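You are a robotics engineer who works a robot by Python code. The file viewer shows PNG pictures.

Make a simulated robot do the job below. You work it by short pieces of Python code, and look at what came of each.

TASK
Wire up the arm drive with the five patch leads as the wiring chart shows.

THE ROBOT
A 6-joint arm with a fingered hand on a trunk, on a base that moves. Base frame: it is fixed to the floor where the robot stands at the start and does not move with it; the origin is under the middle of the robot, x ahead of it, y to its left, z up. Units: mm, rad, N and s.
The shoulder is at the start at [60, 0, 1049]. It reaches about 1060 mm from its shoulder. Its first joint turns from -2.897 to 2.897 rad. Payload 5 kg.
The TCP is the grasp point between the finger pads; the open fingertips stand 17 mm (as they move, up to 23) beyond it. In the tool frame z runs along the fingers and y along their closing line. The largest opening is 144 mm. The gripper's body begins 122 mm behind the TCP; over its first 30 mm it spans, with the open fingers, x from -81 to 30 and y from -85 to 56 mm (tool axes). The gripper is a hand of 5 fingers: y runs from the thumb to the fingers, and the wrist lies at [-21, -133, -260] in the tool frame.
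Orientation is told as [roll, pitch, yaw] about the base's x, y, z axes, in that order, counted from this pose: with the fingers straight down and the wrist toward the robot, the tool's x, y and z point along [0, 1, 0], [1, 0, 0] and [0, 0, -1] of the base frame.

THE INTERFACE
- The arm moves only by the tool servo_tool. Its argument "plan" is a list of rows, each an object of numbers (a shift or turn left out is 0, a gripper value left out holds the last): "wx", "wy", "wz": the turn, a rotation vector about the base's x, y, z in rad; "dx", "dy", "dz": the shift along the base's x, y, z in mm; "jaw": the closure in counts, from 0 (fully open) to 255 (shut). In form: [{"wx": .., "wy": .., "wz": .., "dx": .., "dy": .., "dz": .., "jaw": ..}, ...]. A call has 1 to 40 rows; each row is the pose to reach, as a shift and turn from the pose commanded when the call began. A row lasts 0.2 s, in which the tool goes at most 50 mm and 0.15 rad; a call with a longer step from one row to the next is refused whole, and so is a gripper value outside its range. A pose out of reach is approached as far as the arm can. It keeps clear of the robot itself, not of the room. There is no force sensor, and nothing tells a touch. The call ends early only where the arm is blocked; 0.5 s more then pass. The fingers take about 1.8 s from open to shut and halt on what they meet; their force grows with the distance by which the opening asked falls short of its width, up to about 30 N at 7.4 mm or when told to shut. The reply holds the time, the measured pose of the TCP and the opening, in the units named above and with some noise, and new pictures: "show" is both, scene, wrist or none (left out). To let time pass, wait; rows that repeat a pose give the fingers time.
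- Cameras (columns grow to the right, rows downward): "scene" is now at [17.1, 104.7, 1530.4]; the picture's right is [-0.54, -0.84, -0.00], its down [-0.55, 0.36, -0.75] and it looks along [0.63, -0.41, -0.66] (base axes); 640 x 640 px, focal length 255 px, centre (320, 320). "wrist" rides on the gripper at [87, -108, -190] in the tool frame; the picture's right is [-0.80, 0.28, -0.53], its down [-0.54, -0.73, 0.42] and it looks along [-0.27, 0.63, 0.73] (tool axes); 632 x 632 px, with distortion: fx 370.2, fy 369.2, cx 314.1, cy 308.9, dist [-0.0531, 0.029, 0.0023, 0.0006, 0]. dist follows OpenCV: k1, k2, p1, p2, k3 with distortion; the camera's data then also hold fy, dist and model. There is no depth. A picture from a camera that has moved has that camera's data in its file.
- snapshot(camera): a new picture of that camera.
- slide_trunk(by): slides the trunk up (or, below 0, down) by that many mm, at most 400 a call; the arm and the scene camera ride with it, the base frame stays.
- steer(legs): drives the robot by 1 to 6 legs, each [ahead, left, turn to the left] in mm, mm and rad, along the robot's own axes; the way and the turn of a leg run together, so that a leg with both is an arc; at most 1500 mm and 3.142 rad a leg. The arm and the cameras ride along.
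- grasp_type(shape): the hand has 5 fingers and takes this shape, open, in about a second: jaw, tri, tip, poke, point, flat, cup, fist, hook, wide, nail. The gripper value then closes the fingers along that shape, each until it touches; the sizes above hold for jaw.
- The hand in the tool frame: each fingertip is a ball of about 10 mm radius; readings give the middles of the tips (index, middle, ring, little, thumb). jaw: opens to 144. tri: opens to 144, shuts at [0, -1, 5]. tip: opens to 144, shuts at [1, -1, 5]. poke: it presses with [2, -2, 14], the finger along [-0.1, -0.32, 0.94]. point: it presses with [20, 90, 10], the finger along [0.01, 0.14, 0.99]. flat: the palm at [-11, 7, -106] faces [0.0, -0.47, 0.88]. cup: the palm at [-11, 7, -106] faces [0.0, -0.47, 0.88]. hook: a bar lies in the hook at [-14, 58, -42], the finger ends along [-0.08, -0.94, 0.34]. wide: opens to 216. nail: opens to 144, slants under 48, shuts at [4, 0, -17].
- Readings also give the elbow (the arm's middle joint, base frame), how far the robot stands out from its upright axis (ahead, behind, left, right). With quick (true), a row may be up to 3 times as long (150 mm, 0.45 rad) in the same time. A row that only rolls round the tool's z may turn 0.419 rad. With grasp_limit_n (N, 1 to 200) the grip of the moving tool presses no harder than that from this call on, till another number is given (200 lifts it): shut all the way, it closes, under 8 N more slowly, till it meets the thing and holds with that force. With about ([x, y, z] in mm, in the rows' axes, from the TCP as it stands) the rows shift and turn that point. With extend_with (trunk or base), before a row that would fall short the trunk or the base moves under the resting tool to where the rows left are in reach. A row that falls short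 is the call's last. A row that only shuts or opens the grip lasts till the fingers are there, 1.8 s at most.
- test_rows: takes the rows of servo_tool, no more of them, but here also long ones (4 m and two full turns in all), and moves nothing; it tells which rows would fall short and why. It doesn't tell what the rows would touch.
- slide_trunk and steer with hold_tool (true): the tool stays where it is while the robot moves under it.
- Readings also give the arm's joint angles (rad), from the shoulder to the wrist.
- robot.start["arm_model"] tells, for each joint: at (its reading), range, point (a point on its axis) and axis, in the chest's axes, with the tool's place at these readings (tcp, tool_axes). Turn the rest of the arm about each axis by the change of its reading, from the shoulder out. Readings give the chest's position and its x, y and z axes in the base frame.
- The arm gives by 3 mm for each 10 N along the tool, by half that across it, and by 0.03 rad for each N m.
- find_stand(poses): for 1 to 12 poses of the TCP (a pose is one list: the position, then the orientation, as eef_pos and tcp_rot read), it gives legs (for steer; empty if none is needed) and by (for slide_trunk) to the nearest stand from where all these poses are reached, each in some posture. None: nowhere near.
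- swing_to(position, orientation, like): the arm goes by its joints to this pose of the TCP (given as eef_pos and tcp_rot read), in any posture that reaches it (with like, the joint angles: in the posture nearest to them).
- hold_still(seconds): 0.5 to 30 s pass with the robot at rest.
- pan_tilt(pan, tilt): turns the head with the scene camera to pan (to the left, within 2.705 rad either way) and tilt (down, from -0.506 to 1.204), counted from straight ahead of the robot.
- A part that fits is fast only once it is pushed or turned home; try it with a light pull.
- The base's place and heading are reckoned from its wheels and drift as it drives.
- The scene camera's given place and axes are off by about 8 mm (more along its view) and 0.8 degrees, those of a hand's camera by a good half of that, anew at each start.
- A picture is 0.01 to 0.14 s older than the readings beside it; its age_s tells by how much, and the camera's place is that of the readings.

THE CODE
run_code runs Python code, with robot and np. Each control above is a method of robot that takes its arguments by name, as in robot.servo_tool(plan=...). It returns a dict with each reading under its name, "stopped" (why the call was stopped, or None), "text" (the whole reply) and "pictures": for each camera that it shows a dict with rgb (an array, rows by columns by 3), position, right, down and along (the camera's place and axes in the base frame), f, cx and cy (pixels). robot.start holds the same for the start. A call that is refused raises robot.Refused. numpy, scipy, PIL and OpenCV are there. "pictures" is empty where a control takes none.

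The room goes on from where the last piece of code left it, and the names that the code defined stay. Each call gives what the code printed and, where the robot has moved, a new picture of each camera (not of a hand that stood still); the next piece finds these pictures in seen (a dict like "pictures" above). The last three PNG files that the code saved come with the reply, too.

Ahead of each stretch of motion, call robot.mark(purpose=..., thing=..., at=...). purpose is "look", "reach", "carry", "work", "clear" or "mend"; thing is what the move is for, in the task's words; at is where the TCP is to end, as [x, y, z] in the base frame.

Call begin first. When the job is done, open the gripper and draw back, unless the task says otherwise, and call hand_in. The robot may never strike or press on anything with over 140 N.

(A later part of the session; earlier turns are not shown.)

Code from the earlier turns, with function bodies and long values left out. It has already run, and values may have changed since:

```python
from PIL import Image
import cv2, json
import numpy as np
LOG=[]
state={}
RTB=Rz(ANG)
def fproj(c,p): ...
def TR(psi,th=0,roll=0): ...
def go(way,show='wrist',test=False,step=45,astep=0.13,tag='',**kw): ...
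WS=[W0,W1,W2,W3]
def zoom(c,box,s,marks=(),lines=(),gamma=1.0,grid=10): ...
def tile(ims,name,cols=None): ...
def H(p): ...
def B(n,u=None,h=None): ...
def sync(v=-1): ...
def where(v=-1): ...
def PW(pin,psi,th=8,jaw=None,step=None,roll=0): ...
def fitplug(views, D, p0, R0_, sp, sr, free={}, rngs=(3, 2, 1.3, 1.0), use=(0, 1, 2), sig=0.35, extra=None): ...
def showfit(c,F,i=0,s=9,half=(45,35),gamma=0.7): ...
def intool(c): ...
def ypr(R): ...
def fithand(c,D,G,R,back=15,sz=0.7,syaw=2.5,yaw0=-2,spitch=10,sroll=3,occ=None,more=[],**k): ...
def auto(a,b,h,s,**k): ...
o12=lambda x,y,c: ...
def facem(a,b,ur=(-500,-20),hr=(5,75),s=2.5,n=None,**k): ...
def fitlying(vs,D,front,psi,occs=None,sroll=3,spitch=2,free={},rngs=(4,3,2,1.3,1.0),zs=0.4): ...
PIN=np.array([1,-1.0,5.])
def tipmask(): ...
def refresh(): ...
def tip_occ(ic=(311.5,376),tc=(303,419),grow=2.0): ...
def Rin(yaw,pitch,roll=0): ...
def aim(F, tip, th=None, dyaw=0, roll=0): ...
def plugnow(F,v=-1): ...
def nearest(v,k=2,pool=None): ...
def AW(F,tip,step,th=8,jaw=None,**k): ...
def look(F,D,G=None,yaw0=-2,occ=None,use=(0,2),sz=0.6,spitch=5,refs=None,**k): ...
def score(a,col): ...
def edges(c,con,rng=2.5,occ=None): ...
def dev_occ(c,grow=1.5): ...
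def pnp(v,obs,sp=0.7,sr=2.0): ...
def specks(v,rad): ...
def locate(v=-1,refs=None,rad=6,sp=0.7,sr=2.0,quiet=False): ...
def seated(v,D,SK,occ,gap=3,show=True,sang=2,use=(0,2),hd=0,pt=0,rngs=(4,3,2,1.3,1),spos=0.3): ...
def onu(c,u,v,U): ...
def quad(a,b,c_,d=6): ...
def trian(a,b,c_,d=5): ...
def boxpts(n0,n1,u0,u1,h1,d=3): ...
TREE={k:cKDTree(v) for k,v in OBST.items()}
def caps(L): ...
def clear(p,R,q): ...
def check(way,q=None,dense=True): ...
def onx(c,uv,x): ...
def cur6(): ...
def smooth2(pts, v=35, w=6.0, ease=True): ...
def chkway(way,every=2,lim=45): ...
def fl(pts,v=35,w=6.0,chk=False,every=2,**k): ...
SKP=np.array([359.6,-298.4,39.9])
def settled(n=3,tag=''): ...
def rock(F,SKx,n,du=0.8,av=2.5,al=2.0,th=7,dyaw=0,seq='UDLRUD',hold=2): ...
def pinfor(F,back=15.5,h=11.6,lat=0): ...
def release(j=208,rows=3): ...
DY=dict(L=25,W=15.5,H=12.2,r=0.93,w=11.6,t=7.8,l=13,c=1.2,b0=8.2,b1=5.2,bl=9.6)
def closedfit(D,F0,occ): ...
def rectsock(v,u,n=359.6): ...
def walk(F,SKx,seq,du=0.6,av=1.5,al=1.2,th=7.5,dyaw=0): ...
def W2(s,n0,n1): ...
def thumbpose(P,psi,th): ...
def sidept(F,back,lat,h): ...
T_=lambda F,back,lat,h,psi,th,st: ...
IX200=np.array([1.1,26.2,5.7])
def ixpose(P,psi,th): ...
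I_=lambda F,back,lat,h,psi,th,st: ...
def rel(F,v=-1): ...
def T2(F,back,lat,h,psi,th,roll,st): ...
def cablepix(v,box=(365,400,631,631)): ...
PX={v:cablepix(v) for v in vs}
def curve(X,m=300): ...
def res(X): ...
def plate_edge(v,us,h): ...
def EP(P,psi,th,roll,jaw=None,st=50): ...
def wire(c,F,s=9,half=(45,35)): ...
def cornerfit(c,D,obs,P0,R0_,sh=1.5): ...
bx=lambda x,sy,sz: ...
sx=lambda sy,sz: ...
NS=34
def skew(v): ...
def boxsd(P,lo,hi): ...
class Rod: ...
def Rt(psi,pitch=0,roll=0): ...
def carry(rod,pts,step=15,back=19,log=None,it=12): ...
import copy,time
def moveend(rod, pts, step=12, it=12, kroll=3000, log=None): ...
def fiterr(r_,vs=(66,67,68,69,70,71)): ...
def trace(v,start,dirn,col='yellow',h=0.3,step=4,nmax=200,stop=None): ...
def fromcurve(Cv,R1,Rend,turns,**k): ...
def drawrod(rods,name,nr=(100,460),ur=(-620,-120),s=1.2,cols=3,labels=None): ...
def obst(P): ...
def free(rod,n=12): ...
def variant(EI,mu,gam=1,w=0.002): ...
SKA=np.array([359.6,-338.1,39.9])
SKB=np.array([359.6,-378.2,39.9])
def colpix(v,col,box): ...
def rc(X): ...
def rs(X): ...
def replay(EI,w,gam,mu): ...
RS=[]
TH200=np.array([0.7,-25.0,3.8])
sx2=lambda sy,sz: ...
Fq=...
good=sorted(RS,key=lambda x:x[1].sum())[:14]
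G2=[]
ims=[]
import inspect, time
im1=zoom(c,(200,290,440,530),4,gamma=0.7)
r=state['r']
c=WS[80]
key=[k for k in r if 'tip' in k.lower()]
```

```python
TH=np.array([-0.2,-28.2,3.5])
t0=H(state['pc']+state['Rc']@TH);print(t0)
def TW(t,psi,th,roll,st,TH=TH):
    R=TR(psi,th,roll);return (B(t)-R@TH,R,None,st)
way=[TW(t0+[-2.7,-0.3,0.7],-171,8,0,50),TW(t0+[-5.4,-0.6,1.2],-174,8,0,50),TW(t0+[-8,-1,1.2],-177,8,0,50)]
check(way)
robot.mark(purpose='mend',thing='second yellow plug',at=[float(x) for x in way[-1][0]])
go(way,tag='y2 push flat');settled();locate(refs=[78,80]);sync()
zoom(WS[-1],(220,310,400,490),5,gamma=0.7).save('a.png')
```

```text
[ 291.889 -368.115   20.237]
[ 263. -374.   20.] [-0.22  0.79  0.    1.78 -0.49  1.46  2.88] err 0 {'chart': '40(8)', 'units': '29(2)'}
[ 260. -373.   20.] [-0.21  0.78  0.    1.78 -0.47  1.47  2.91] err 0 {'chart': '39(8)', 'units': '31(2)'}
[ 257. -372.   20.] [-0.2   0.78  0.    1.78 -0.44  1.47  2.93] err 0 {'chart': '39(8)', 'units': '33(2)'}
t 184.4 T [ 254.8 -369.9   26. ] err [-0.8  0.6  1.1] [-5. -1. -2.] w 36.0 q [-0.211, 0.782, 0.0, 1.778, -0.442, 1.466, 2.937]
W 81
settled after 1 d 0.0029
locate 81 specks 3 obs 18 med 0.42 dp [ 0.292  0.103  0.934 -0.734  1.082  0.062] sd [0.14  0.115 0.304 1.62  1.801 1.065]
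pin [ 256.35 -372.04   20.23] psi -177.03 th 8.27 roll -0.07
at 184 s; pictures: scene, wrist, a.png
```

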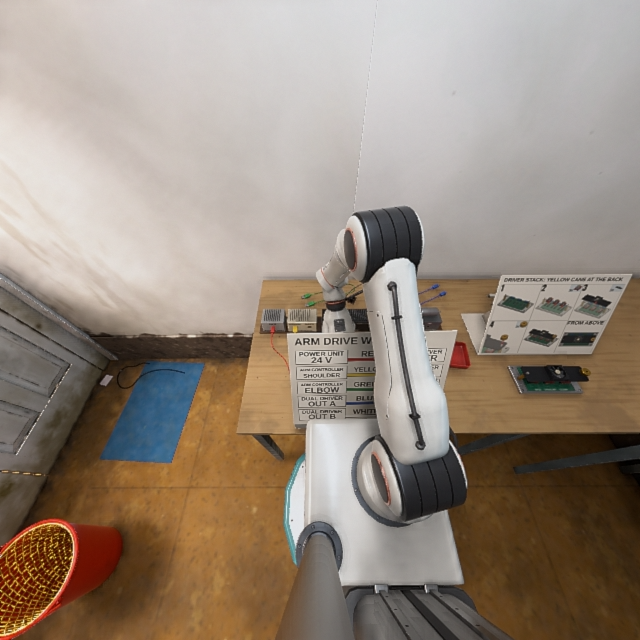

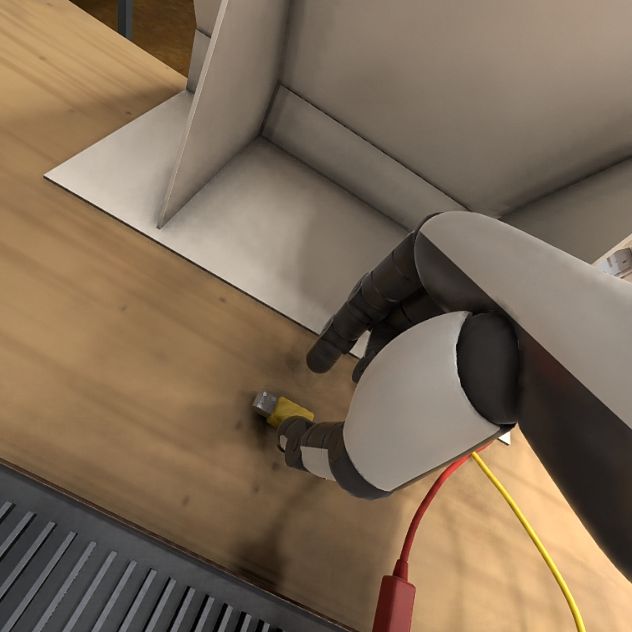

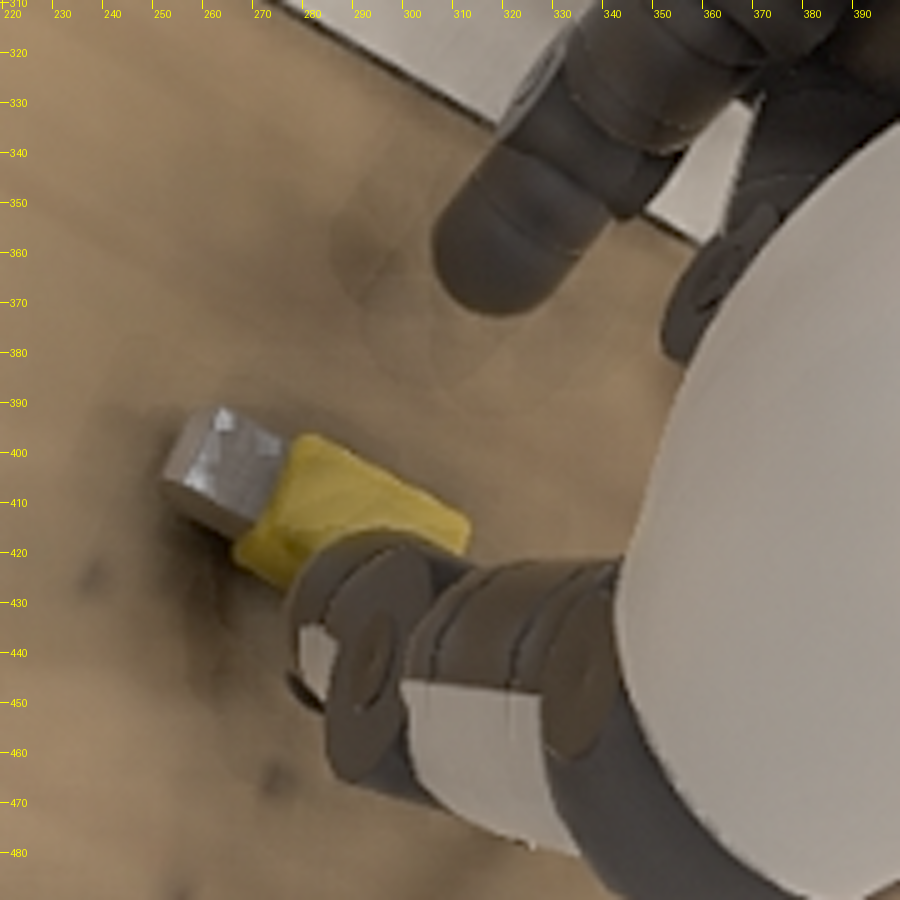

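```python
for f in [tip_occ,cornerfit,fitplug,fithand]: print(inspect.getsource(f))
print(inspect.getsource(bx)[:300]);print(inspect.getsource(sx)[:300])
m=np.zeros((632,632),np.uint8)
cv2.fillPoly(m,[np.array([(275,436),(277,424),(285,417),(297,414),(306,416),(314,420),(345,420),(345,500),(275,470)])],1)
OT=m>0
F=fitlying([81],DY,(269,-385),-182,occs=[OT],sroll=15,spitch=4,zs=1.0)
tile([showfit(WS[81],F,0,s=8),wire(WS[81],F,s=8)],'a.png')
```

```text
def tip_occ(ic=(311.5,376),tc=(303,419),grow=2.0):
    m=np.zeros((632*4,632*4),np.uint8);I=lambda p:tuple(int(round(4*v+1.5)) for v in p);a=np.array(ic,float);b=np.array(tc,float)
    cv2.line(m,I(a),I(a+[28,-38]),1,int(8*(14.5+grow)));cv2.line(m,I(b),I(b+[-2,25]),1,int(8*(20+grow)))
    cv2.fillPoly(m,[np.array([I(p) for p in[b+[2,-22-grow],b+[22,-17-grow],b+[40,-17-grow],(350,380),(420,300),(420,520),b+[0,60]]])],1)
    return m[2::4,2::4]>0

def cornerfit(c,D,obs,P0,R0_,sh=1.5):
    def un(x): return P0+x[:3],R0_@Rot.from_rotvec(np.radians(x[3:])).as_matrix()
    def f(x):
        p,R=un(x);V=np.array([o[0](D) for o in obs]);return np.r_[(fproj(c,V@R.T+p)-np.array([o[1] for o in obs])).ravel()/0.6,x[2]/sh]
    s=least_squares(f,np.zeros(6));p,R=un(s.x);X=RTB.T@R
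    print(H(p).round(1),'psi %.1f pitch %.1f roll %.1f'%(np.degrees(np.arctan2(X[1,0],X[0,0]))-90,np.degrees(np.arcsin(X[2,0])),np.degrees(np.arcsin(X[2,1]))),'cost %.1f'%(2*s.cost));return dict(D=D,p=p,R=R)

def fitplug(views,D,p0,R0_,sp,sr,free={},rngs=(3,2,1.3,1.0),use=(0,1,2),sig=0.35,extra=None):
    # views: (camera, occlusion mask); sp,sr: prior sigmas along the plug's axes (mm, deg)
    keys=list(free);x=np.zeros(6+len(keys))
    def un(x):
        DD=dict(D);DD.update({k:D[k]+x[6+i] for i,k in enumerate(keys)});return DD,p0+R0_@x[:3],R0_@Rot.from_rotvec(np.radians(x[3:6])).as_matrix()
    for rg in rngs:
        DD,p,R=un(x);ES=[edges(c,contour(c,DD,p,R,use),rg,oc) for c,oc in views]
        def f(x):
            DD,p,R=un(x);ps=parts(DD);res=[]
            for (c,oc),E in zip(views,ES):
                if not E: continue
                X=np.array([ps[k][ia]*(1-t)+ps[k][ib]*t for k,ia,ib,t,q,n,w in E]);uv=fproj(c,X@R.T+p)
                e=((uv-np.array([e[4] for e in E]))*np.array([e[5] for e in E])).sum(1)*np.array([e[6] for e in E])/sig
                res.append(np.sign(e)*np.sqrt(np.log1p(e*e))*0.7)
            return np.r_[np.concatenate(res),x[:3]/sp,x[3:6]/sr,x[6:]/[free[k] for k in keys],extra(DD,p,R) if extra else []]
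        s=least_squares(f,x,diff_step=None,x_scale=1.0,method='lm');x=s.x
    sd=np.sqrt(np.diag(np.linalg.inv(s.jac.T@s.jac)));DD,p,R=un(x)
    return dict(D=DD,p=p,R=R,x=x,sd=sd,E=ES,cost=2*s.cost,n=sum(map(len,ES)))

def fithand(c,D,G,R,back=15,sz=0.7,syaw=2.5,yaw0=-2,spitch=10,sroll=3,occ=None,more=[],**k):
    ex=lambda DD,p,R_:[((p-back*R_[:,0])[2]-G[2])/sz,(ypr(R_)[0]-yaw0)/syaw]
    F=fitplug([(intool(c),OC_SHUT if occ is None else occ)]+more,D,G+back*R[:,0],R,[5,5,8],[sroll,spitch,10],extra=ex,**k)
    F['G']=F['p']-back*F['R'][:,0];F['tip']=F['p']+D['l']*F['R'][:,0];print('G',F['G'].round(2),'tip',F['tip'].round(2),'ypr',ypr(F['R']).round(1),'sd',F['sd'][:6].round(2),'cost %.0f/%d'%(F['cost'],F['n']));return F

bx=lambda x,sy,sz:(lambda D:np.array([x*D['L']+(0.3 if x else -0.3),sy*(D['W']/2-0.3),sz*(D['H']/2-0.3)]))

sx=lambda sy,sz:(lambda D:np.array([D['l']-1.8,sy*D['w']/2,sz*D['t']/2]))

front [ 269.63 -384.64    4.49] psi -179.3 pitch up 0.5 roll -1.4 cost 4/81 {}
at 184 s; pictures: a.png
```

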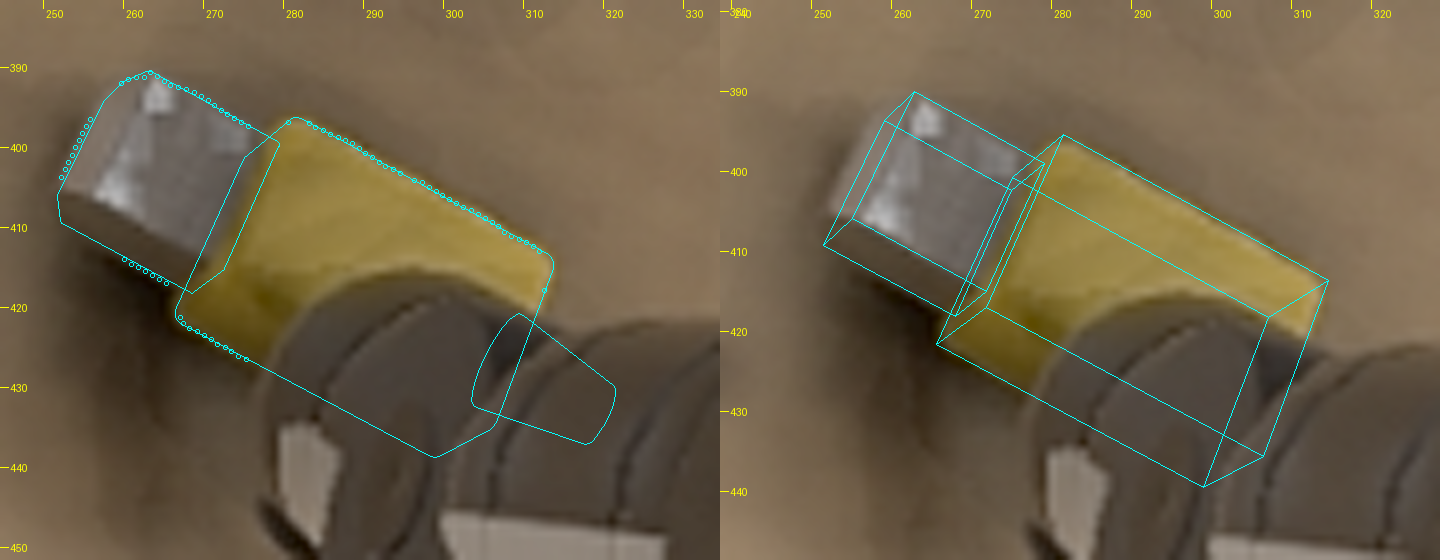

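```python
FY2=F
pn=pinfor(F,15.8,11.6);print(pn)
psi=-180.5
way=[TW([286.3,-368.6,19.5],-178.5,8,0,50,np.array([-0.2,-28.2,3.5]))[:2]+(194,50),
     TW([288.3,-368.7,16.0],-180,8,0,50,np.array([0,-25.7,3.7]))[:2]+(200,50),
     TW([289.6,-368.8,13.4],psi,8,0,50,np.array([0,-23.2,3.9]))[:2]+(206,50),
     PW(pn+[-1.0,0,0],psi,8,212,50),PW(pn,psi,8,255,50),PW(pn,psi,8,255,50)]
check(way)
robot.mark(purpose='reach',thing='second plug of the yellow lead',at=[float(x) for x in way[-1][0]])
go(way,tag='y2 close',grasp_limit_n=25);settled();locate(refs=[80,81]);sync()
OCF=tip_occ((312,373),(302,419))
FY=closedfit(DY,FY2,OCF)
```

```text
[ 269.447 -368.837   11.6  ]
[ 259. -371.   18.] [-0.2   0.79  0.    1.77 -0.43  1.47  2.94] err 0 {'chart': '39(8)', 'units': '31(2)'}
[ 264. -370.   15.] [-0.19  0.81  0.    1.74 -0.42  1.48  2.95] err 0 {'chart': '43(8)', 'units': '26(2)'}
[ 267. -370.   12.] [-0.19  0.82  0.    1.73 -0.42  1.48  2.95] err 0 {'units': '21(2)'}
[ 268. -369.   12.] [-0.19  0.83  0.    1.72 -0.42  1.48  2.95] err 0 {'units': '20(2)'}
[ 269. -369.   12.] [-0.19  0.83  0.    1.72 -0.42  1.49  2.95] err 0 {'units': '19(2)'}
[ 269. -369.   12.] [-0.19  0.83  0.    1.72 -0.42  1.49  2.95] err 0 {'units': '19(2)'}
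t 186.1 T [ 267.7 -364.3   18.4] err [-0.2  3.   2. ] [ 1. -1.  0.] w 21.1 q [-0.194, 0.829, 0.0, 1.712, -0.419, 1.494, 2.948]
W 82
settled after 1 d 0.0028
locate 82 specks 2 obs 40 med 0.81 dp [ 1.099  0.449 -0.273  0.7    0.823  0.383] sd [0.127 0.082 0.245 1.199 1.354 0.837]
pin [ 269.19 -368.6    11.9 ] psi 179.53 th 8.01 roll 0.08
front [ 267.37 -384.68    4.44] psi -177.1 pitch up -0.1 roll 1.0 cost 7/69 {}
G [ 1.07  1.55 12.52] tip [28.74 -0.09 16.47] ypr [-3.4  8.1  1. ]
at 186 s; pictures: scene, wrist, a.png
```

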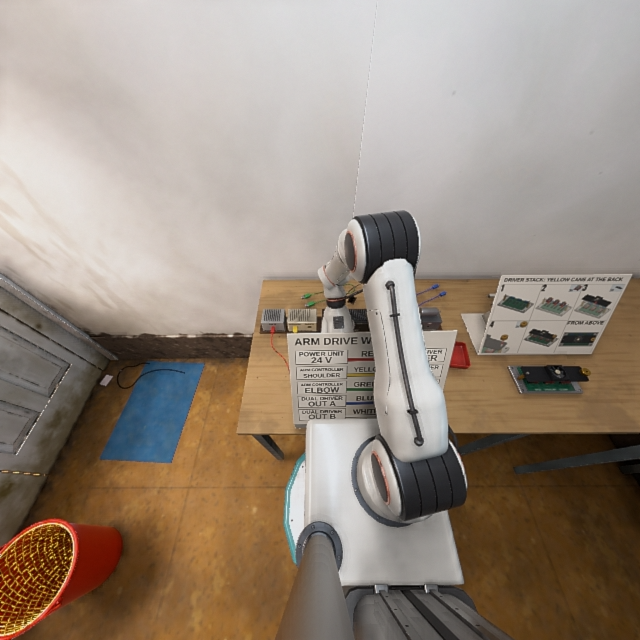

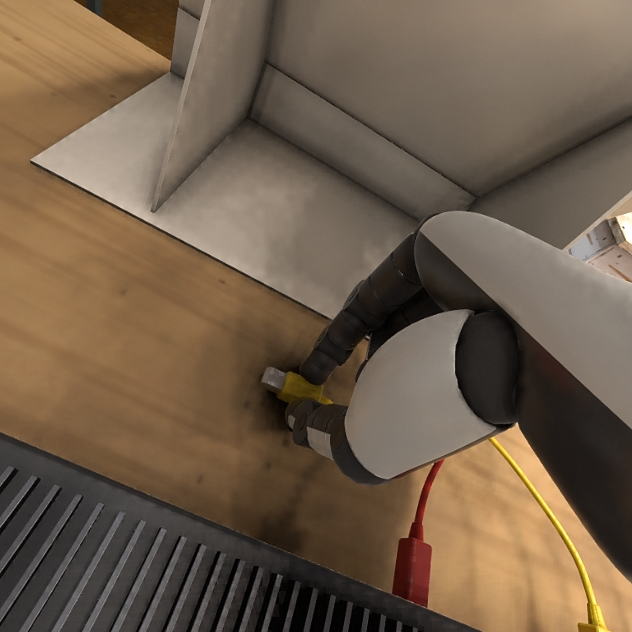

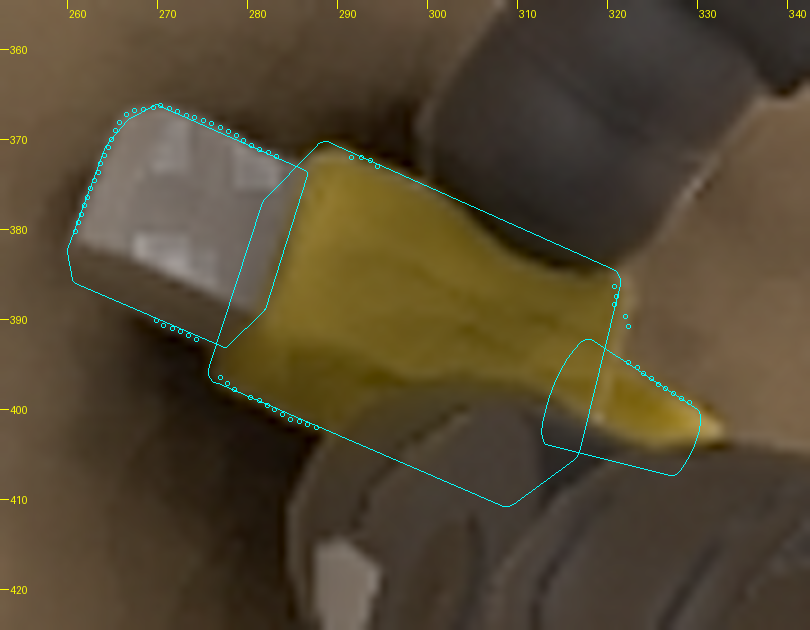

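```python
for tag,r in LOG[-60:]:
    print(tag,r['time_s'],r['width'],r['fingertips'][0],r['fingertips'][4])
print(cur6(),SKA)
```

```text
red in6 69.4 5.0 [1.6, 9.9, 6.8] [1.2, -14.0, 3.4]
red regrip 71.3 19.0 [1.1, 19.5, 6.0] [-0.4, -20.8, 4.2]
red home 73.6 7.9 [2.5, 11.7, 5.8] [-3.5, -14.6, 3.1]
red rel 75.1 21.3 [1.3, 20.3, 5.5] [-1.5, -20.6, 3.9]
red pull 76.4 8.6 [1.4, 12.7, 5.8] [0.7, -15.8, 3.4]
red home2 78.3 7.3 [1.1, 13.9, 5.9] [-0.1, -14.3, 4.2]
red clear 81.0 23.8 [-0.2, 22.9, 6.3] [-0.5, -22.7, 4.1]
red unwedge 84.4 8.3 [0.3, 13.2, 5.4] [1.1, -16.5, 3.9]
red gentle 86.0 8.2 [0.3, 13.2, 5.4] [-2.2, -16.0, 3.6]
red up 87.0 6.6 [0.3, 13.2, 5.4] [-2.2, -16.0, 3.6]
red dn 88.4 7.4 [1.6, 13.0, 6.3] [0.1, -16.2, 4.3]
red hard 90.8 5.6 [1.0, 12.6, 5.1] [-2.1, -13.6, 2.6]
red rock 93.6 6.6 [1.0, 12.6, 5.1] [0.4, -14.9, 3.9]
red pull2 94.3 6.6 [1.0, 12.6, 5.1] [1.1, -15.6, 3.2]
red clear2 96.0 23.7 [0.2, 23.0, 6.0] [-0.2, -23.0, 4.0]
redB look 99.3 23.3 [0.2, 23.0, 6.0] [-0.2, -23.0, 4.0]
redB down 101.0 19.9 [0.7, 20.1, 5.7] [0.5, -21.5, 3.6]
close red B 102.5 8.5 [1.7, 14.1, 5.2] [0.4, -14.5, 3.6]
redB front 106.7 7.9 [1.2, 14.3, 6.0] [3.1, -14.7, 4.1]
redB pre 108.2 7.6 [2.1, 14.4, 6.3] [0.7, -14.2, 4.5]
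redB in1 109.9 8.8 [2.8, 15.6, 6.5] [3.1, -13.3, 3.7]
redB in2 112.0 8.0 [0.6, 14.7, 6.2] [-0.9, -12.5, 4.4]
redB rock 115.2 8.8 [0.5, 13.6, 5.4] [0.6, -13.6, 4.4]
redB pull 116.2 8.1 [0.9, 13.6, 5.9] [1.3, -15.4, 3.9]
redB open 117.9 23.9 [0.0, 22.9, 5.7] [0.3, -23.8, 4.0]
yel1 pre 122.2 25.6 [1.2, 22.5, 6.4] [-0.1, -25.8, 3.6]
yel1 down 123.2 25.8 [2.0, 24.4, 6.2] [-0.1, -25.8, 3.6]
yel1 close 124.1 5.8 [0.5, 16.5, 7.0] [0.8, -17.4, 4.6]
yel1 front 128.9 6.8 [1.1, 13.9, 6.3] [1.8, -17.2, 4.8]
yel1 in1 130.6 7.6 [2.1, 15.2, 6.3] [1.8, -17.2, 4.8]
yel1 in2 132.0 7.2 [2.1, 15.2, 6.3] [1.0, -14.6, 3.7]
yel1 in3 135.1 6.9 [2.1, 15.2, 6.3] [1.0, -14.6, 3.7]
yel1 in4 138.9 6.7 [1.5, 15.4, 6.3] [-0.1, -14.7, 4.3]
yel1 in5 140.0 6.7 [1.5, 15.4, 6.3] [-0.1, -14.7, 4.3]
yel1 pull 140.9 6.8 [1.5, 15.4, 6.3] [1.0, -14.7, 4.0]
yel1 open 142.6 29.5 [0.7, 24.9, 6.1] [0.0, -25.1, 4.0]
yel2 pre 145.3 31.7 [1.1, 26.2, 5.7] [-0.2, -27.5, 4.3]
yel2 tip 147.6 31.7 [1.1, 26.2, 5.7] [-0.2, -27.5, 4.3]
yel2 slide 149.5 31.7 [1.1, 26.2, 5.7] [-0.2, -27.5, 4.3]
yel2 tip2 151.6 31.7 [1.1, 26.2, 5.7] [-0.2, -27.5, 4.3]
yel2 roll 154.7 30.6 [1.1, 26.2, 5.7] [0.8, -27.1, 4.6]
yel2 press 156.3 32.1 [1.1, 26.2, 5.7] [1.2, -25.0, 3.5]
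yel2 roll a 157.8 31.6 [1.1, 26.2, 5.7] [-0.2, -28.5, 4.1]
yel2 press2 159.1 31.3 [1.1, 26.2, 5.7] [0.3, -25.8, 3.9]
yel2 roll b 160.8 31.4 [1.1, 26.2, 5.7] [-0.1, -25.7, 3.9]
yel2 straddle 161.7 23.7 [2.1, 14.9, 3.5] [0.9, -16.6, 2.0]
yel2 close side 163.6 12.9 [1.9, 14.8, 5.6] [-0.2, -14.5, 3.8]
yel2 lean 165.9 13.0 [1.9, 14.8, 5.6] [0.8, -14.3, 3.2]
yel2 set 166.9 13.0 [1.9, 14.8, 5.6] [0.0, -13.0, 3.0]
yel2 lay 169.2 18.8 [1.1, 17.4, 5.1] [1.1, -14.3, 2.8]
yel2 straddle2 170.4 24.8 [0.5, 19.4, 5.9] [0.6, -20.2, 2.2]
yel2 straddle3 171.5 20.0 [0.5, 19.4, 5.9] [0.3, -16.5, 3.6]
yel2 close side2 173.0 12.6 [1.9, 12.9, 5.4] [-0.1, -14.8, 3.0]
yel2 loop 176.5 10.9 [0.7, 14.2, 4.9] [-0.6, -15.3, 3.6]
yel2 lower 177.9 12.9 [1.8, 15.0, 5.0] [1.3, -15.6, 3.2]
yel2 drop 179.0 29.1 [1.1, 24.9, 5.9] [0.7, -25.0, 3.8]
 180.6 35.4 [0.3, 27.0, 6.1] [-0.2, -28.4, 4.1]
yel2 nudge 183.3 36.1 [0.3, 27.0, 6.1] [-0.2, -28.2, 3.5]
y2 push flat 184.4 36.0 [0.3, 27.0, 6.1] [-0.2, -28.2, 3.5]
y2 close 186.1 21.1 [1.4, 15.6, 3.8] [0.2, -15.2, 2.3]
[np.float64(269.1885344058519), np.float64(-368.603087461305), np.float64(11.896682626787992), np.float64(-180.46287783681464), np.float64(8.006609050461408), np.float64(-0.08242842963664672)] [ 359.6 -338.1   39.9]
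at 186 s; pictures: none, as the robot has not moved
```

```python
Fw=dict(front=FY['front'],R=FY['Rw'])
pn=pinfor(Fw,15.8,11.6);print(pn)
state['jaw']=None
way=[PW(pn+[0.6,0,0],-179.5,8,215,50)]*3
robot.mark(purpose='reach',thing='second plug of the yellow lead',at=[float(x) for x in way[-1][0]])
go(way+[PW(pn+[0.6,0,0],-179.5,8,255,50)]*2,tag='y2 close2',grasp_limit_n=25);settled();locate(refs=[81,82]);sync()
print(state['r']['fingertips'])
FY=closedfit(DY,FY,OCF)
```

```text
[ 266.575 -368.896   11.6  ]
t 187.8 T [ 264.  -366.3   16.3] err [-2.   1.3 -0.1] [12. -0.  1.] w 20.5 q [-0.195, 0.822, 0.0, 1.724, -0.419, 1.485, 2.934]
W 83
settled after 1 d 0.0041
locate 83 specks 2 obs 70 med 0.55 dp [ 0.027 -0.617 -0.617 -0.115  3.992  2.058] sd [0.06  0.058 0.135 0.767 0.835 0.513]
pin [ 266.1  -369.1    11.45] psi -179.45 th 7.53 roll 0.32
[[0.4, 16.4, 4.0], [-12.1, -5.1, -79.6], [-34.8, -8.6, -92.1], [-51.3, -7.7, -98.4], [0.2, -13.2, 1.8]]
front [ 263.65 -384.31    4.5 ] psi -176.9 pitch up -0.6 roll 1.1 cost 8/68 {}
G [ 0.31  2.24 11.79] tip [28.    0.98 15.72] ypr [-2.6  8.1  1.4]
at 188 s; pictures: scene, wrist, a.png
```

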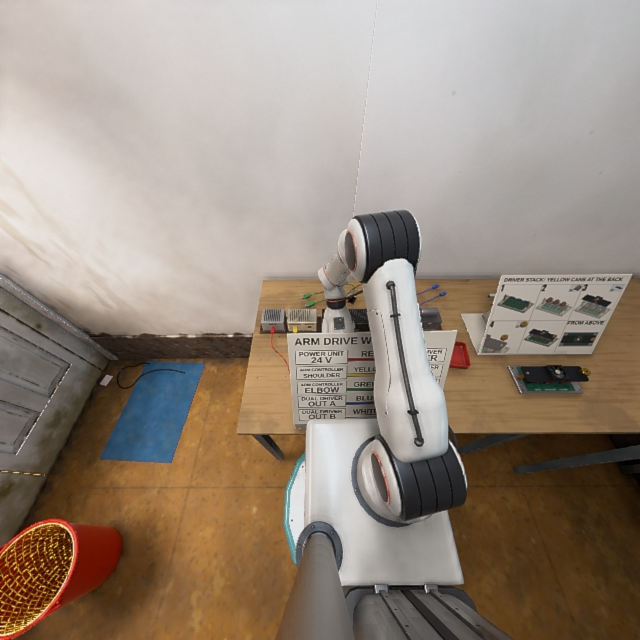

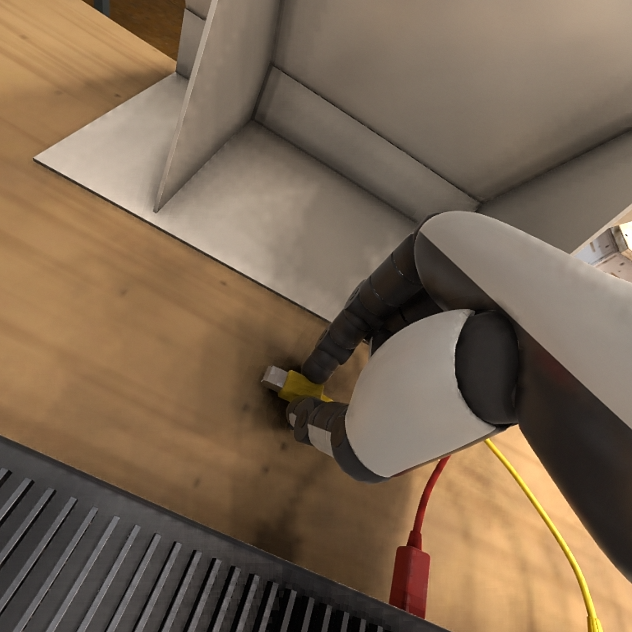

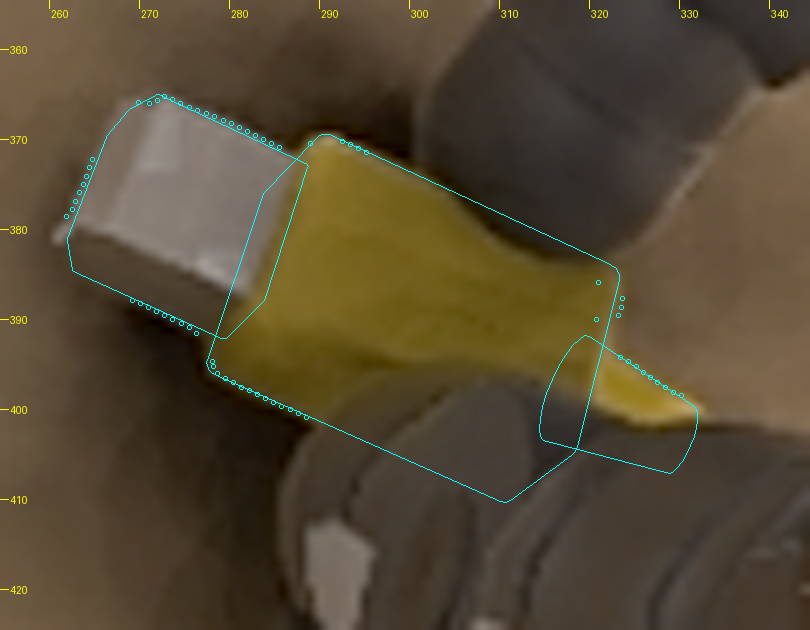

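```python
for k,v in list(globals().items()):
    if isinstance(v,dict) and 'G' in v and 'R' in v and not k.startswith('_'): print(k,v['G'].round(2),ypr(v['R']).round(1),v['D'].get('W'))
tags={c.get('tag'):i for i,c in enumerate(WS)}
for t in['yel1 down','yel1 close','yel1 front','close red B']: 
    print(t,tags[t]);where(tags[t])
tile([zoom(WS[i],(240,320,370,470),4,gamma=0.6) for i in(tags['yel1 close'],tags['yel1 front'],83)],'a.png')
```

```text
F19 [ 1.15 -2.87 13.04] [-10.7   7.3   9.8] 12.05
F20 [ 0.98 -2.9  12.92] [-7.8  8.2  8.2] 12.05
F21 [ 1.99 -2.46 12.85] [-3.4  7.4  6.5] 12.05
F22 [ 1.59 -3.38 12.7 ] [-1.3  8.6  8.5] 12.05
F23 [ 1.05 -2.58 12.89] [-5.4  8.1 10.5] 12.05
F24 [ 1.88 -1.03 16.48] [-3.   6.   5.2] 12.55
F25 [-0.48 -2.08 16.45] [-7.6  5.8  7.8] 12.55
F26 [ 1.64 -3.28 13.85] [-2.8  6.3  4.6] 12.55
F27 [ 0.84 -3.03 13.97] [-5.3  5.9  4.3] 12.55
F28 [-0.48 -1.97 13.99] [-6.   7.   4.9] 12.55
FB [ 1.78  0.19 12.44] [-1.9  7.9  1.7] 12.55
FB2 [ 3.63  1.13 13.04] [4.7 4.8 1. ] 12.55
FB3 [ 2.74  0.48 13.06] [3.2 7.1 0.7] 12.55
F4 [-0.12  1.82 13.83] [-1.   4.1  2.3] 15.5
FY [ 0.31  2.24 11.79] [-2.6  8.1  1.4] 15.5
FS [-0.81  1.99 13.18] [-0.4  8.  -4. ] 12.2
FS2 [ 0.38  2.26 13.2 ] [-0.8  7.8 -5.8] 12.2
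FS3 [-1.03  1.06 13.28] [-1.3  3.6  5.6] 12.2
F_ [-1.25  1.08 13.24] [3.  4.1 7.7] 12.2
Traceback (most recent call last):
  File "code171", line 5, in <module>
    print(t,tags[t]);where(tags[t])
            ~~~~^^^
KeyError: 'yel1 down'
at 188 s; pictures: none, as the robot has not moved
```

```python
p6=cur6();state['jaw']=None
way=[PW([p6[0]+0.5,p6[1],13.2],-179.5,8,255,50),PW([p6[0]+0.5,p6[1],13.8],-179.5,8,255,50),PW([p6[0]+0.5,p6[1],14.2],-179.5,8,255,50),PW([p6[0]+1,p6[1],18],-179,8,255,50)]
pe=aim(FY,(350,SKA[1]+1,SKA[2]),th=8)[0]
robot.mark(purpose='carry',thing='second plug of the yellow lead, to the dual driver IN A',at=[float(x) for x in pe])
go(way,tag='y2 lift',grasp_limit_n=25);settled()
print(state['r']['fingertips'])
FY2=look(FY,DY,G=np.array([0.3,2,13.8]),refs=[81,83],occ=OCF,use=(0,1,2),sz=1.0);sync()
showfit(intool(WS[-1]),FY2,0,s=9).save('a.png')
```

```text
t 189.1 T [ 267.5 -366.5   23. ] err [1.6 0.7 0.2] [-0. -6.  2.] w 20.5 q [-0.202, 0.806, 0.0, 1.731, -0.431, 1.492, 2.939]
W 84
settled after 1 d 0.0045
[[0.4, 16.4, 4.0], [-11.1, -3.3, -84.0], [-36.3, -6.8, -92.8], [-53.1, -8.2, -100.6], [0.2, -13.2, 1.8]]
locate 84 specks 2 obs 65 med 0.82 dp [-0.239 -0.055 -0.481  0.814 -0.064  2.247] sd [0.084 0.071 0.209 1.135 1.084 0.713]
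pin [ 267.66 -368.81   18.56] psi -178.92 th 7.95 roll -0.22
G [ 0.46  2.88 12.95] tip [28.18  1.32 16.53] ypr [-3.2  7.3  3.9] sd [0.36 0.74 1.35 3.33 3.78 2.4 ] cost 8/66
tip [ 265.91 -397.37   10.89] heading left -85.7 pitch up 0.6 roll 4.1
at 189 s; pictures: scene, wrist, a.png
```

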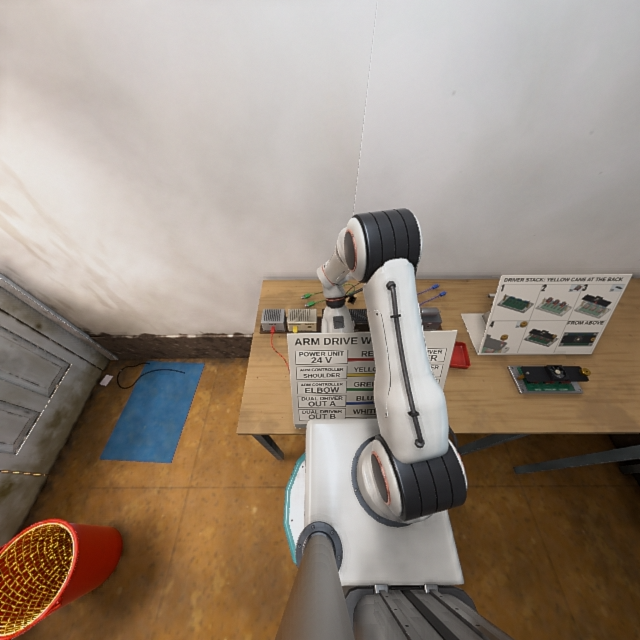

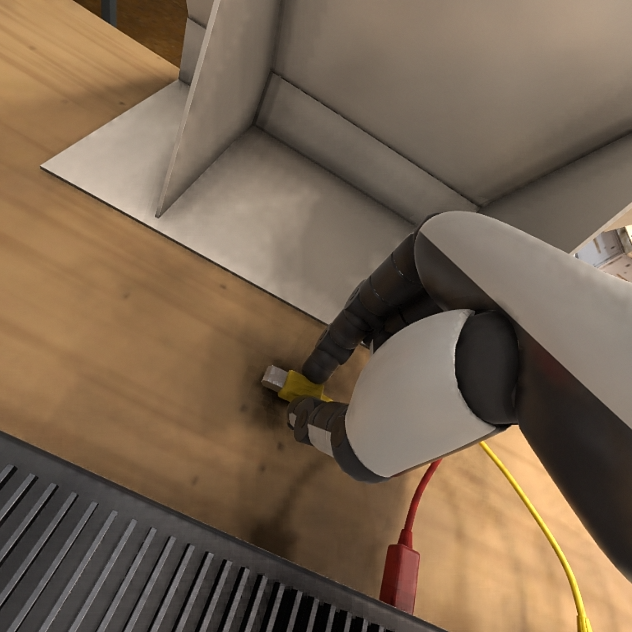

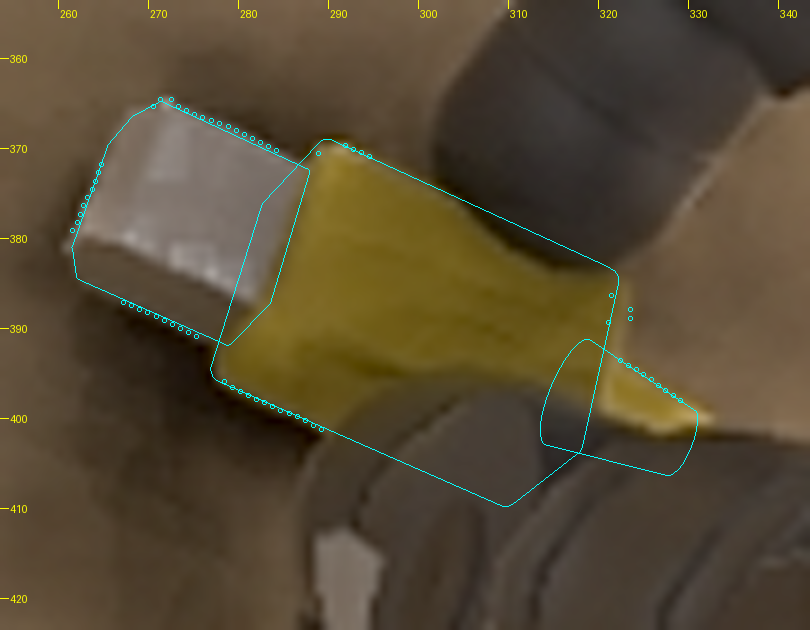

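```python
print(list(TREE))
FY2=fithand(WS[-1],DY,np.array([0.4,2.3,12.1]),FY['R'],sz=0.4,syaw=20,spitch=5,sroll=3,occ=OCF,use=(0,1,2))
p,R,ps,th=aim(FY2,(349,SKA[1]+0.5,SKA[2]),th=8);pe=H(p+R@PIN);print(pe,ps)
c6=cur6()
pts=[(279,-360,35,-153,8,0),(298,-346,46,-115,8,0),(pe[0]-8,pe[1]-0.5,pe[2]+0.5,ps-2,8,0),(*pe,ps,8,0)]
fl(pts,v=25,w=7,chk=True,every=2)
```

```text
['chart', 'units', 'wall', 'tray', 'card', 'stack']
G [ 0.64  2.34 11.98] tip [28.34  1.01 15.85] ypr [-2.7  8.   2.7] sd [0.33 0.62 1.12 2.51 3.9  2.42] cost 7/68
[ 320.548 -334.231   46.842] -92.73081267590507
15 rows
0 [ 268. -368.   20.] [-0.21  0.8   0.    1.74 -0.45  1.49  2.92] err 0 {'units': '24(2)'}
2 [ 273. -364.   28.] [-0.26  0.78  0.    1.76 -0.54  1.49  2.84] err 0 {'chart': '43(8)', 'units': '27(2)'}
4 [ 279. -360.   35.] [-0.32  0.75  0.    1.79 -0.64  1.47  2.74] err 0 {'chart': '42(8)', 'units': '31(1)'}
6 [ 285. -355.   40.] [-0.37  0.71  0.    1.84 -0.74  1.41  2.67] err 0 {'units': '33(1)'}
8 [ 292. -350.   44.] [-0.42  0.68  0.    1.91 -0.83  1.34  2.6 ] err 0 {'units': '35(1)'}
10 [ 299. -345.   46.] [-0.46  0.64  0.    1.97 -0.93  1.24  2.55] err 0 {'units': '36(0)'}
12 [ 307. -337.   47.] [-0.49  0.6   0.    2.05 -1.03  1.14  2.52] err 0 {'chart': '42(16)', 'units': '36(0)'}
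14 [ 321. -334.   47.] [-0.49  0.6   0.    2.05 -1.09  1.09  2.49] err 0 {'chart': '41(16)', 'units': '26(0)'}
at 189 s; pictures: none, as the robot has not moved
```

```python
fl(pts,v=25,w=7,tag='y2 front');settled()
print(state['r']['fingertips'])
FY3=look(FY2,DY,refs=[48,49,53],occ=OCF,use=(0,1,2),sz=0.4);sync()
c=WS[-1]
tile([showfit(intool(c),FY3,0,s=8),zoom(c,(200,300,360,440),4,gamma=0.6,marks=[fproj(c,B(s))[0] for s in(SKA,SKB,SKP)])],'a.png')
```

```text
t 192.6 T [ 319.4 -333.6   51.6] err [ 0.9  1.4 -0.1] [ 6. -4.  0.] w 20.0 q [-0.49, 0.595, 0.0, 2.051, -1.086, 1.086, 2.492]
W 85
settled after 1 d 0.0057
[[4.5, 15.7, 4.1], [-11.1, -3.3, -84.0], [-36.3, -6.8, -92.8], [-53.1, -8.2, -100.6], [0.2, -14.8, 1.7]]
locate 85 specks 12 obs 106 med 0.51 dp [ 0.445  0.106 -0.24  -0.043  0.379  0.775] sd [0.151 0.176 0.272 0.65  0.628 0.459]
pin [ 320.71 -332.8    46.91] psi -92.83 th 8.16 roll -0.39
G [ 1.87  2.89 11.98] tip [29.44  1.22 16.54] ypr [-3.4  9.4  2.5] sd [0.24 0.59 1.1  3.91 3.78 2.25] cost 7/46
tip [ 350.36 -336.44   39.5 ] heading left 0.6 pitch up -1.2 roll 2.9
at 193 s; pictures: scene, wrist, a.png
```

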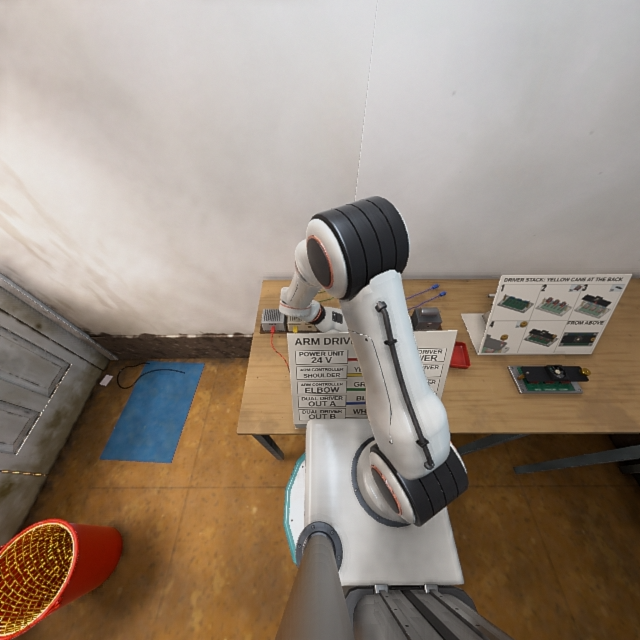

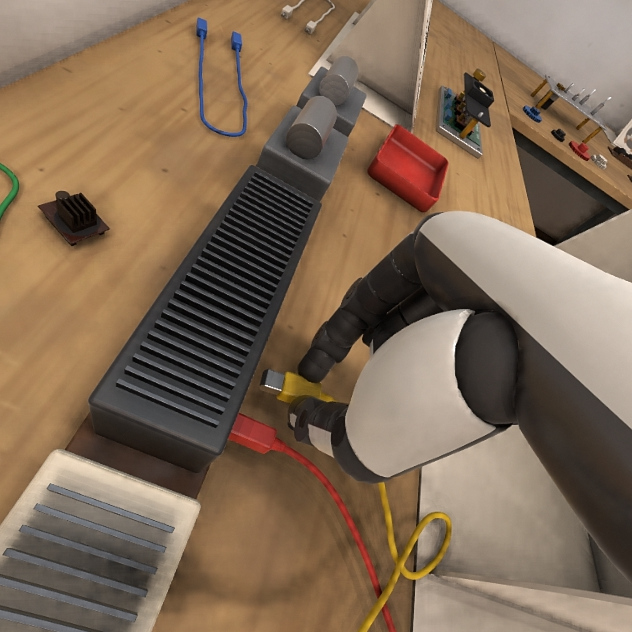

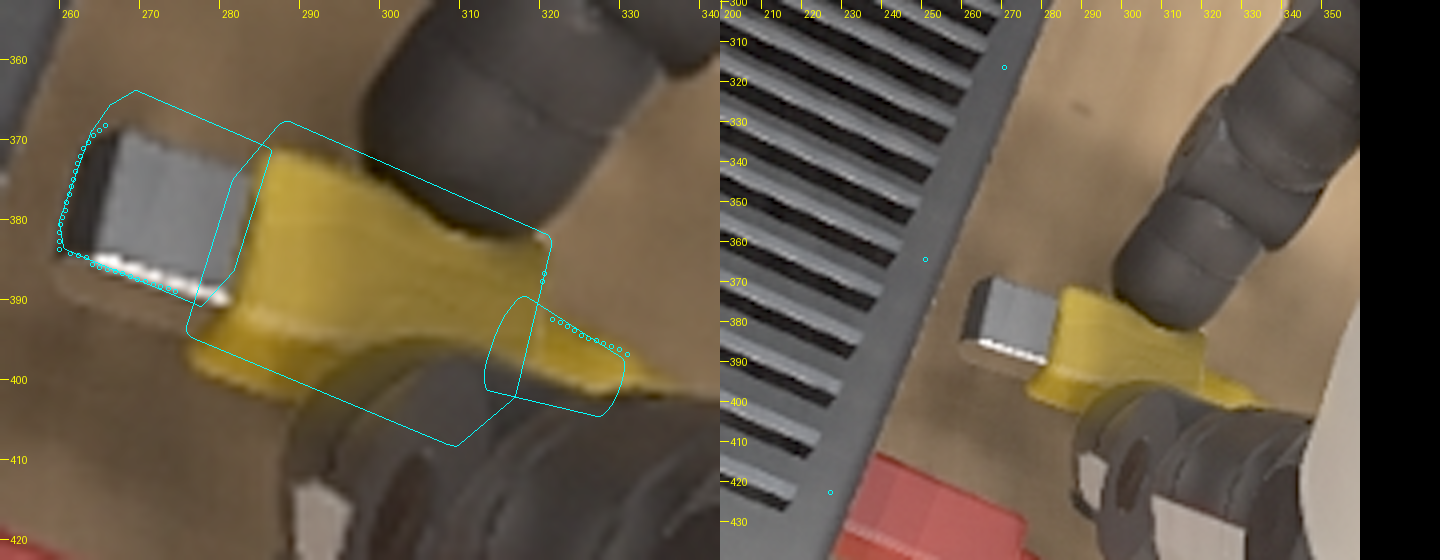

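```python
Rg=Rin(-7,8,2) if 'Rin' in globals() else None
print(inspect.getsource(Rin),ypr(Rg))
OC2=tip_occ((311,368),(304,416))
FY3=fithand(WS[-1],DY,np.array([1.0,1.2,12.1]),Rg,sz=0.4,syaw=20,spitch=5,sroll=4,occ=OC2,use=(0,1,2),rngs=(4,3,2,1.3,1.0));plugnow(FY3)
c=intool(WS[-1])
tile([showfit(c,FY3,0,s=8),wire(c,FY3,s=8)],'a.png')
```

```text
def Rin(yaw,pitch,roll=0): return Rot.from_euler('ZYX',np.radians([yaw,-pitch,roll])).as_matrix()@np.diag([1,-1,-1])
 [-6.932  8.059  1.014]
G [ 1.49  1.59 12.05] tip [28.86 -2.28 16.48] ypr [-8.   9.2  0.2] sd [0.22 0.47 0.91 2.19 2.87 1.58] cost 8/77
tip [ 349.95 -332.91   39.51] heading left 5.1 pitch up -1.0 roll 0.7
at 193 s; pictures: a.png
```

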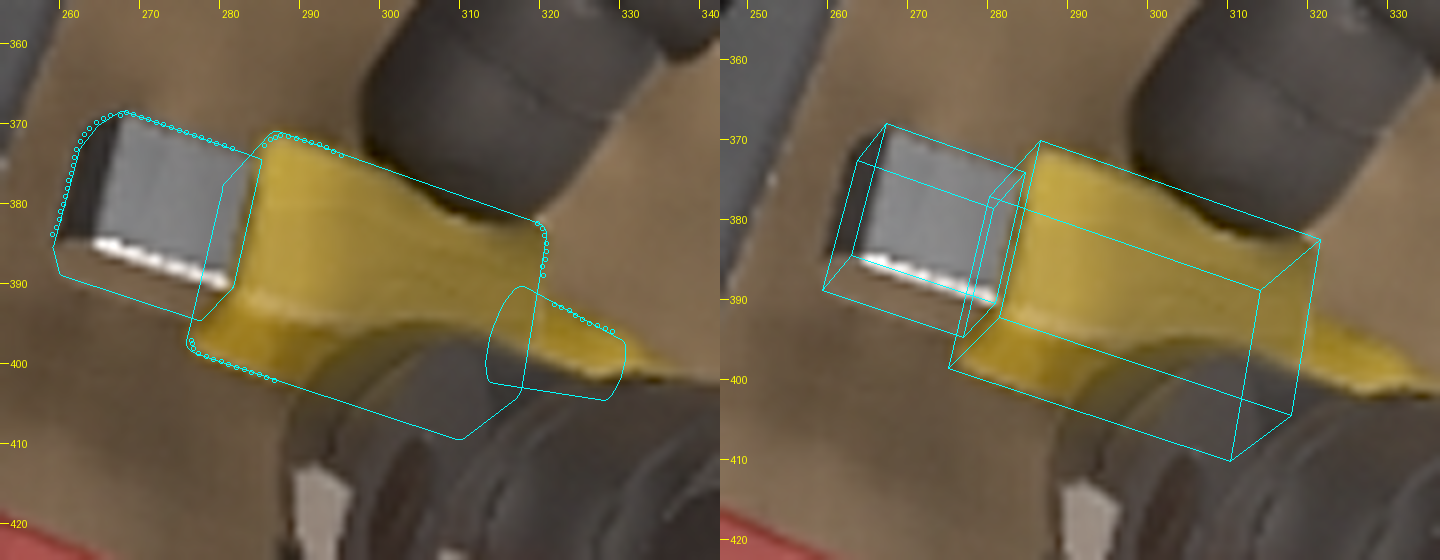

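```python
way=[AW(FY3,(353,SKA[1]+2.5,SKA[2]),50,th=8.7,dyaw=2.5),AW(FY3,(355.5,SKA[1]+0.4,SKA[2]),50,th=8.7,dyaw=0.5),AW(FY3,(357,SKA[1]+0.2,SKA[2]),50,th=8.7),AW(FY3,(363,SKA[1]+0.2,SKA[2]),1.5,th=8.7)]
check(way)
robot.mark(purpose='work',thing='second plug of the yellow lead, into the dual driver IN A',at=[float(x) for x in AW(FY3,(372.6,SKA[1],SKA[2]),50,th=8.7)[0]])
go(way,tag='y2 in1');settled()
print(state['r']['fingertips'])
locate(refs=[48,53,85]);sync()
c=WS[-1]
FY4=fithand(c,DY,FY3['G'],FY3['R'],sz=0.4,syaw=20,spitch=5,sroll=4,occ=OC2|dev_occ(c,2.5),use=(0,1,2),rngs=(4,3,2,1.3,1.0));plugnow(FY4)
tile([showfit(intool(c),FY4,0,s=8),zoom(c,(220,330,360,440),5,gamma=0.6)],'a.png')
```

```text
[ 324. -334.   47.] [-0.49  0.61  0.    2.03 -1.07  1.11  2.51] err 0 {'chart': '41(16)', 'units': '22(0)'}
[ 326. -335.   47.] [-0.48  0.62  0.    2.01 -1.06  1.13  2.51] err 0 {'units': '18(0)'}
[ 328. -335.   47.] [-0.48  0.62  0.    2.   -1.05  1.14  2.5 ] err 0 {'units': '16(0)'}
[ 334. -335.   47.] [-0.47  0.63  0.    1.98 -1.06  1.15  2.49] err 0 {'units': '11(0)'}
t 194.5 T [ 330.5 -336.3   52.3] err [-1.5 -0.1  0.5] [-3.  7.  3.] w 18.6 q [-0.475, 0.635, 0.0, 1.976, -1.056, 1.155, 2.48]
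W 86
settled after 1 d 0.0035
[[4.5, 15.7, 4.1], [-11.1, -3.3, -84.0], [-36.3, -6.8, -92.8], [-53.1, -8.2, -100.6], [-0.3, -15.6, 3.2]]
locate 86 specks 11 obs 122 med 0.5 dp [ 1.186 -0.232  0.719  0.659 -1.276  0.612] sd [0.102 0.13  0.209 0.546 0.603 0.374]
pin [ 332.34 -336.01   47.1 ] psi -97.78 th 8.49 roll 0.23
G [ 1.49  1.6  12.13] tip [28.85 -2.61 16.34] ypr [-8.6  8.7 -5.4] sd [0.37 0.51 1.03 1.71 3.46 1.71] cost 6/41
tip [ 361.51 -338.4    39.99] heading left 0.9 pitch up -0.3 roll -5.6
at 194 s; pictures: scene, wrist, a.png
```

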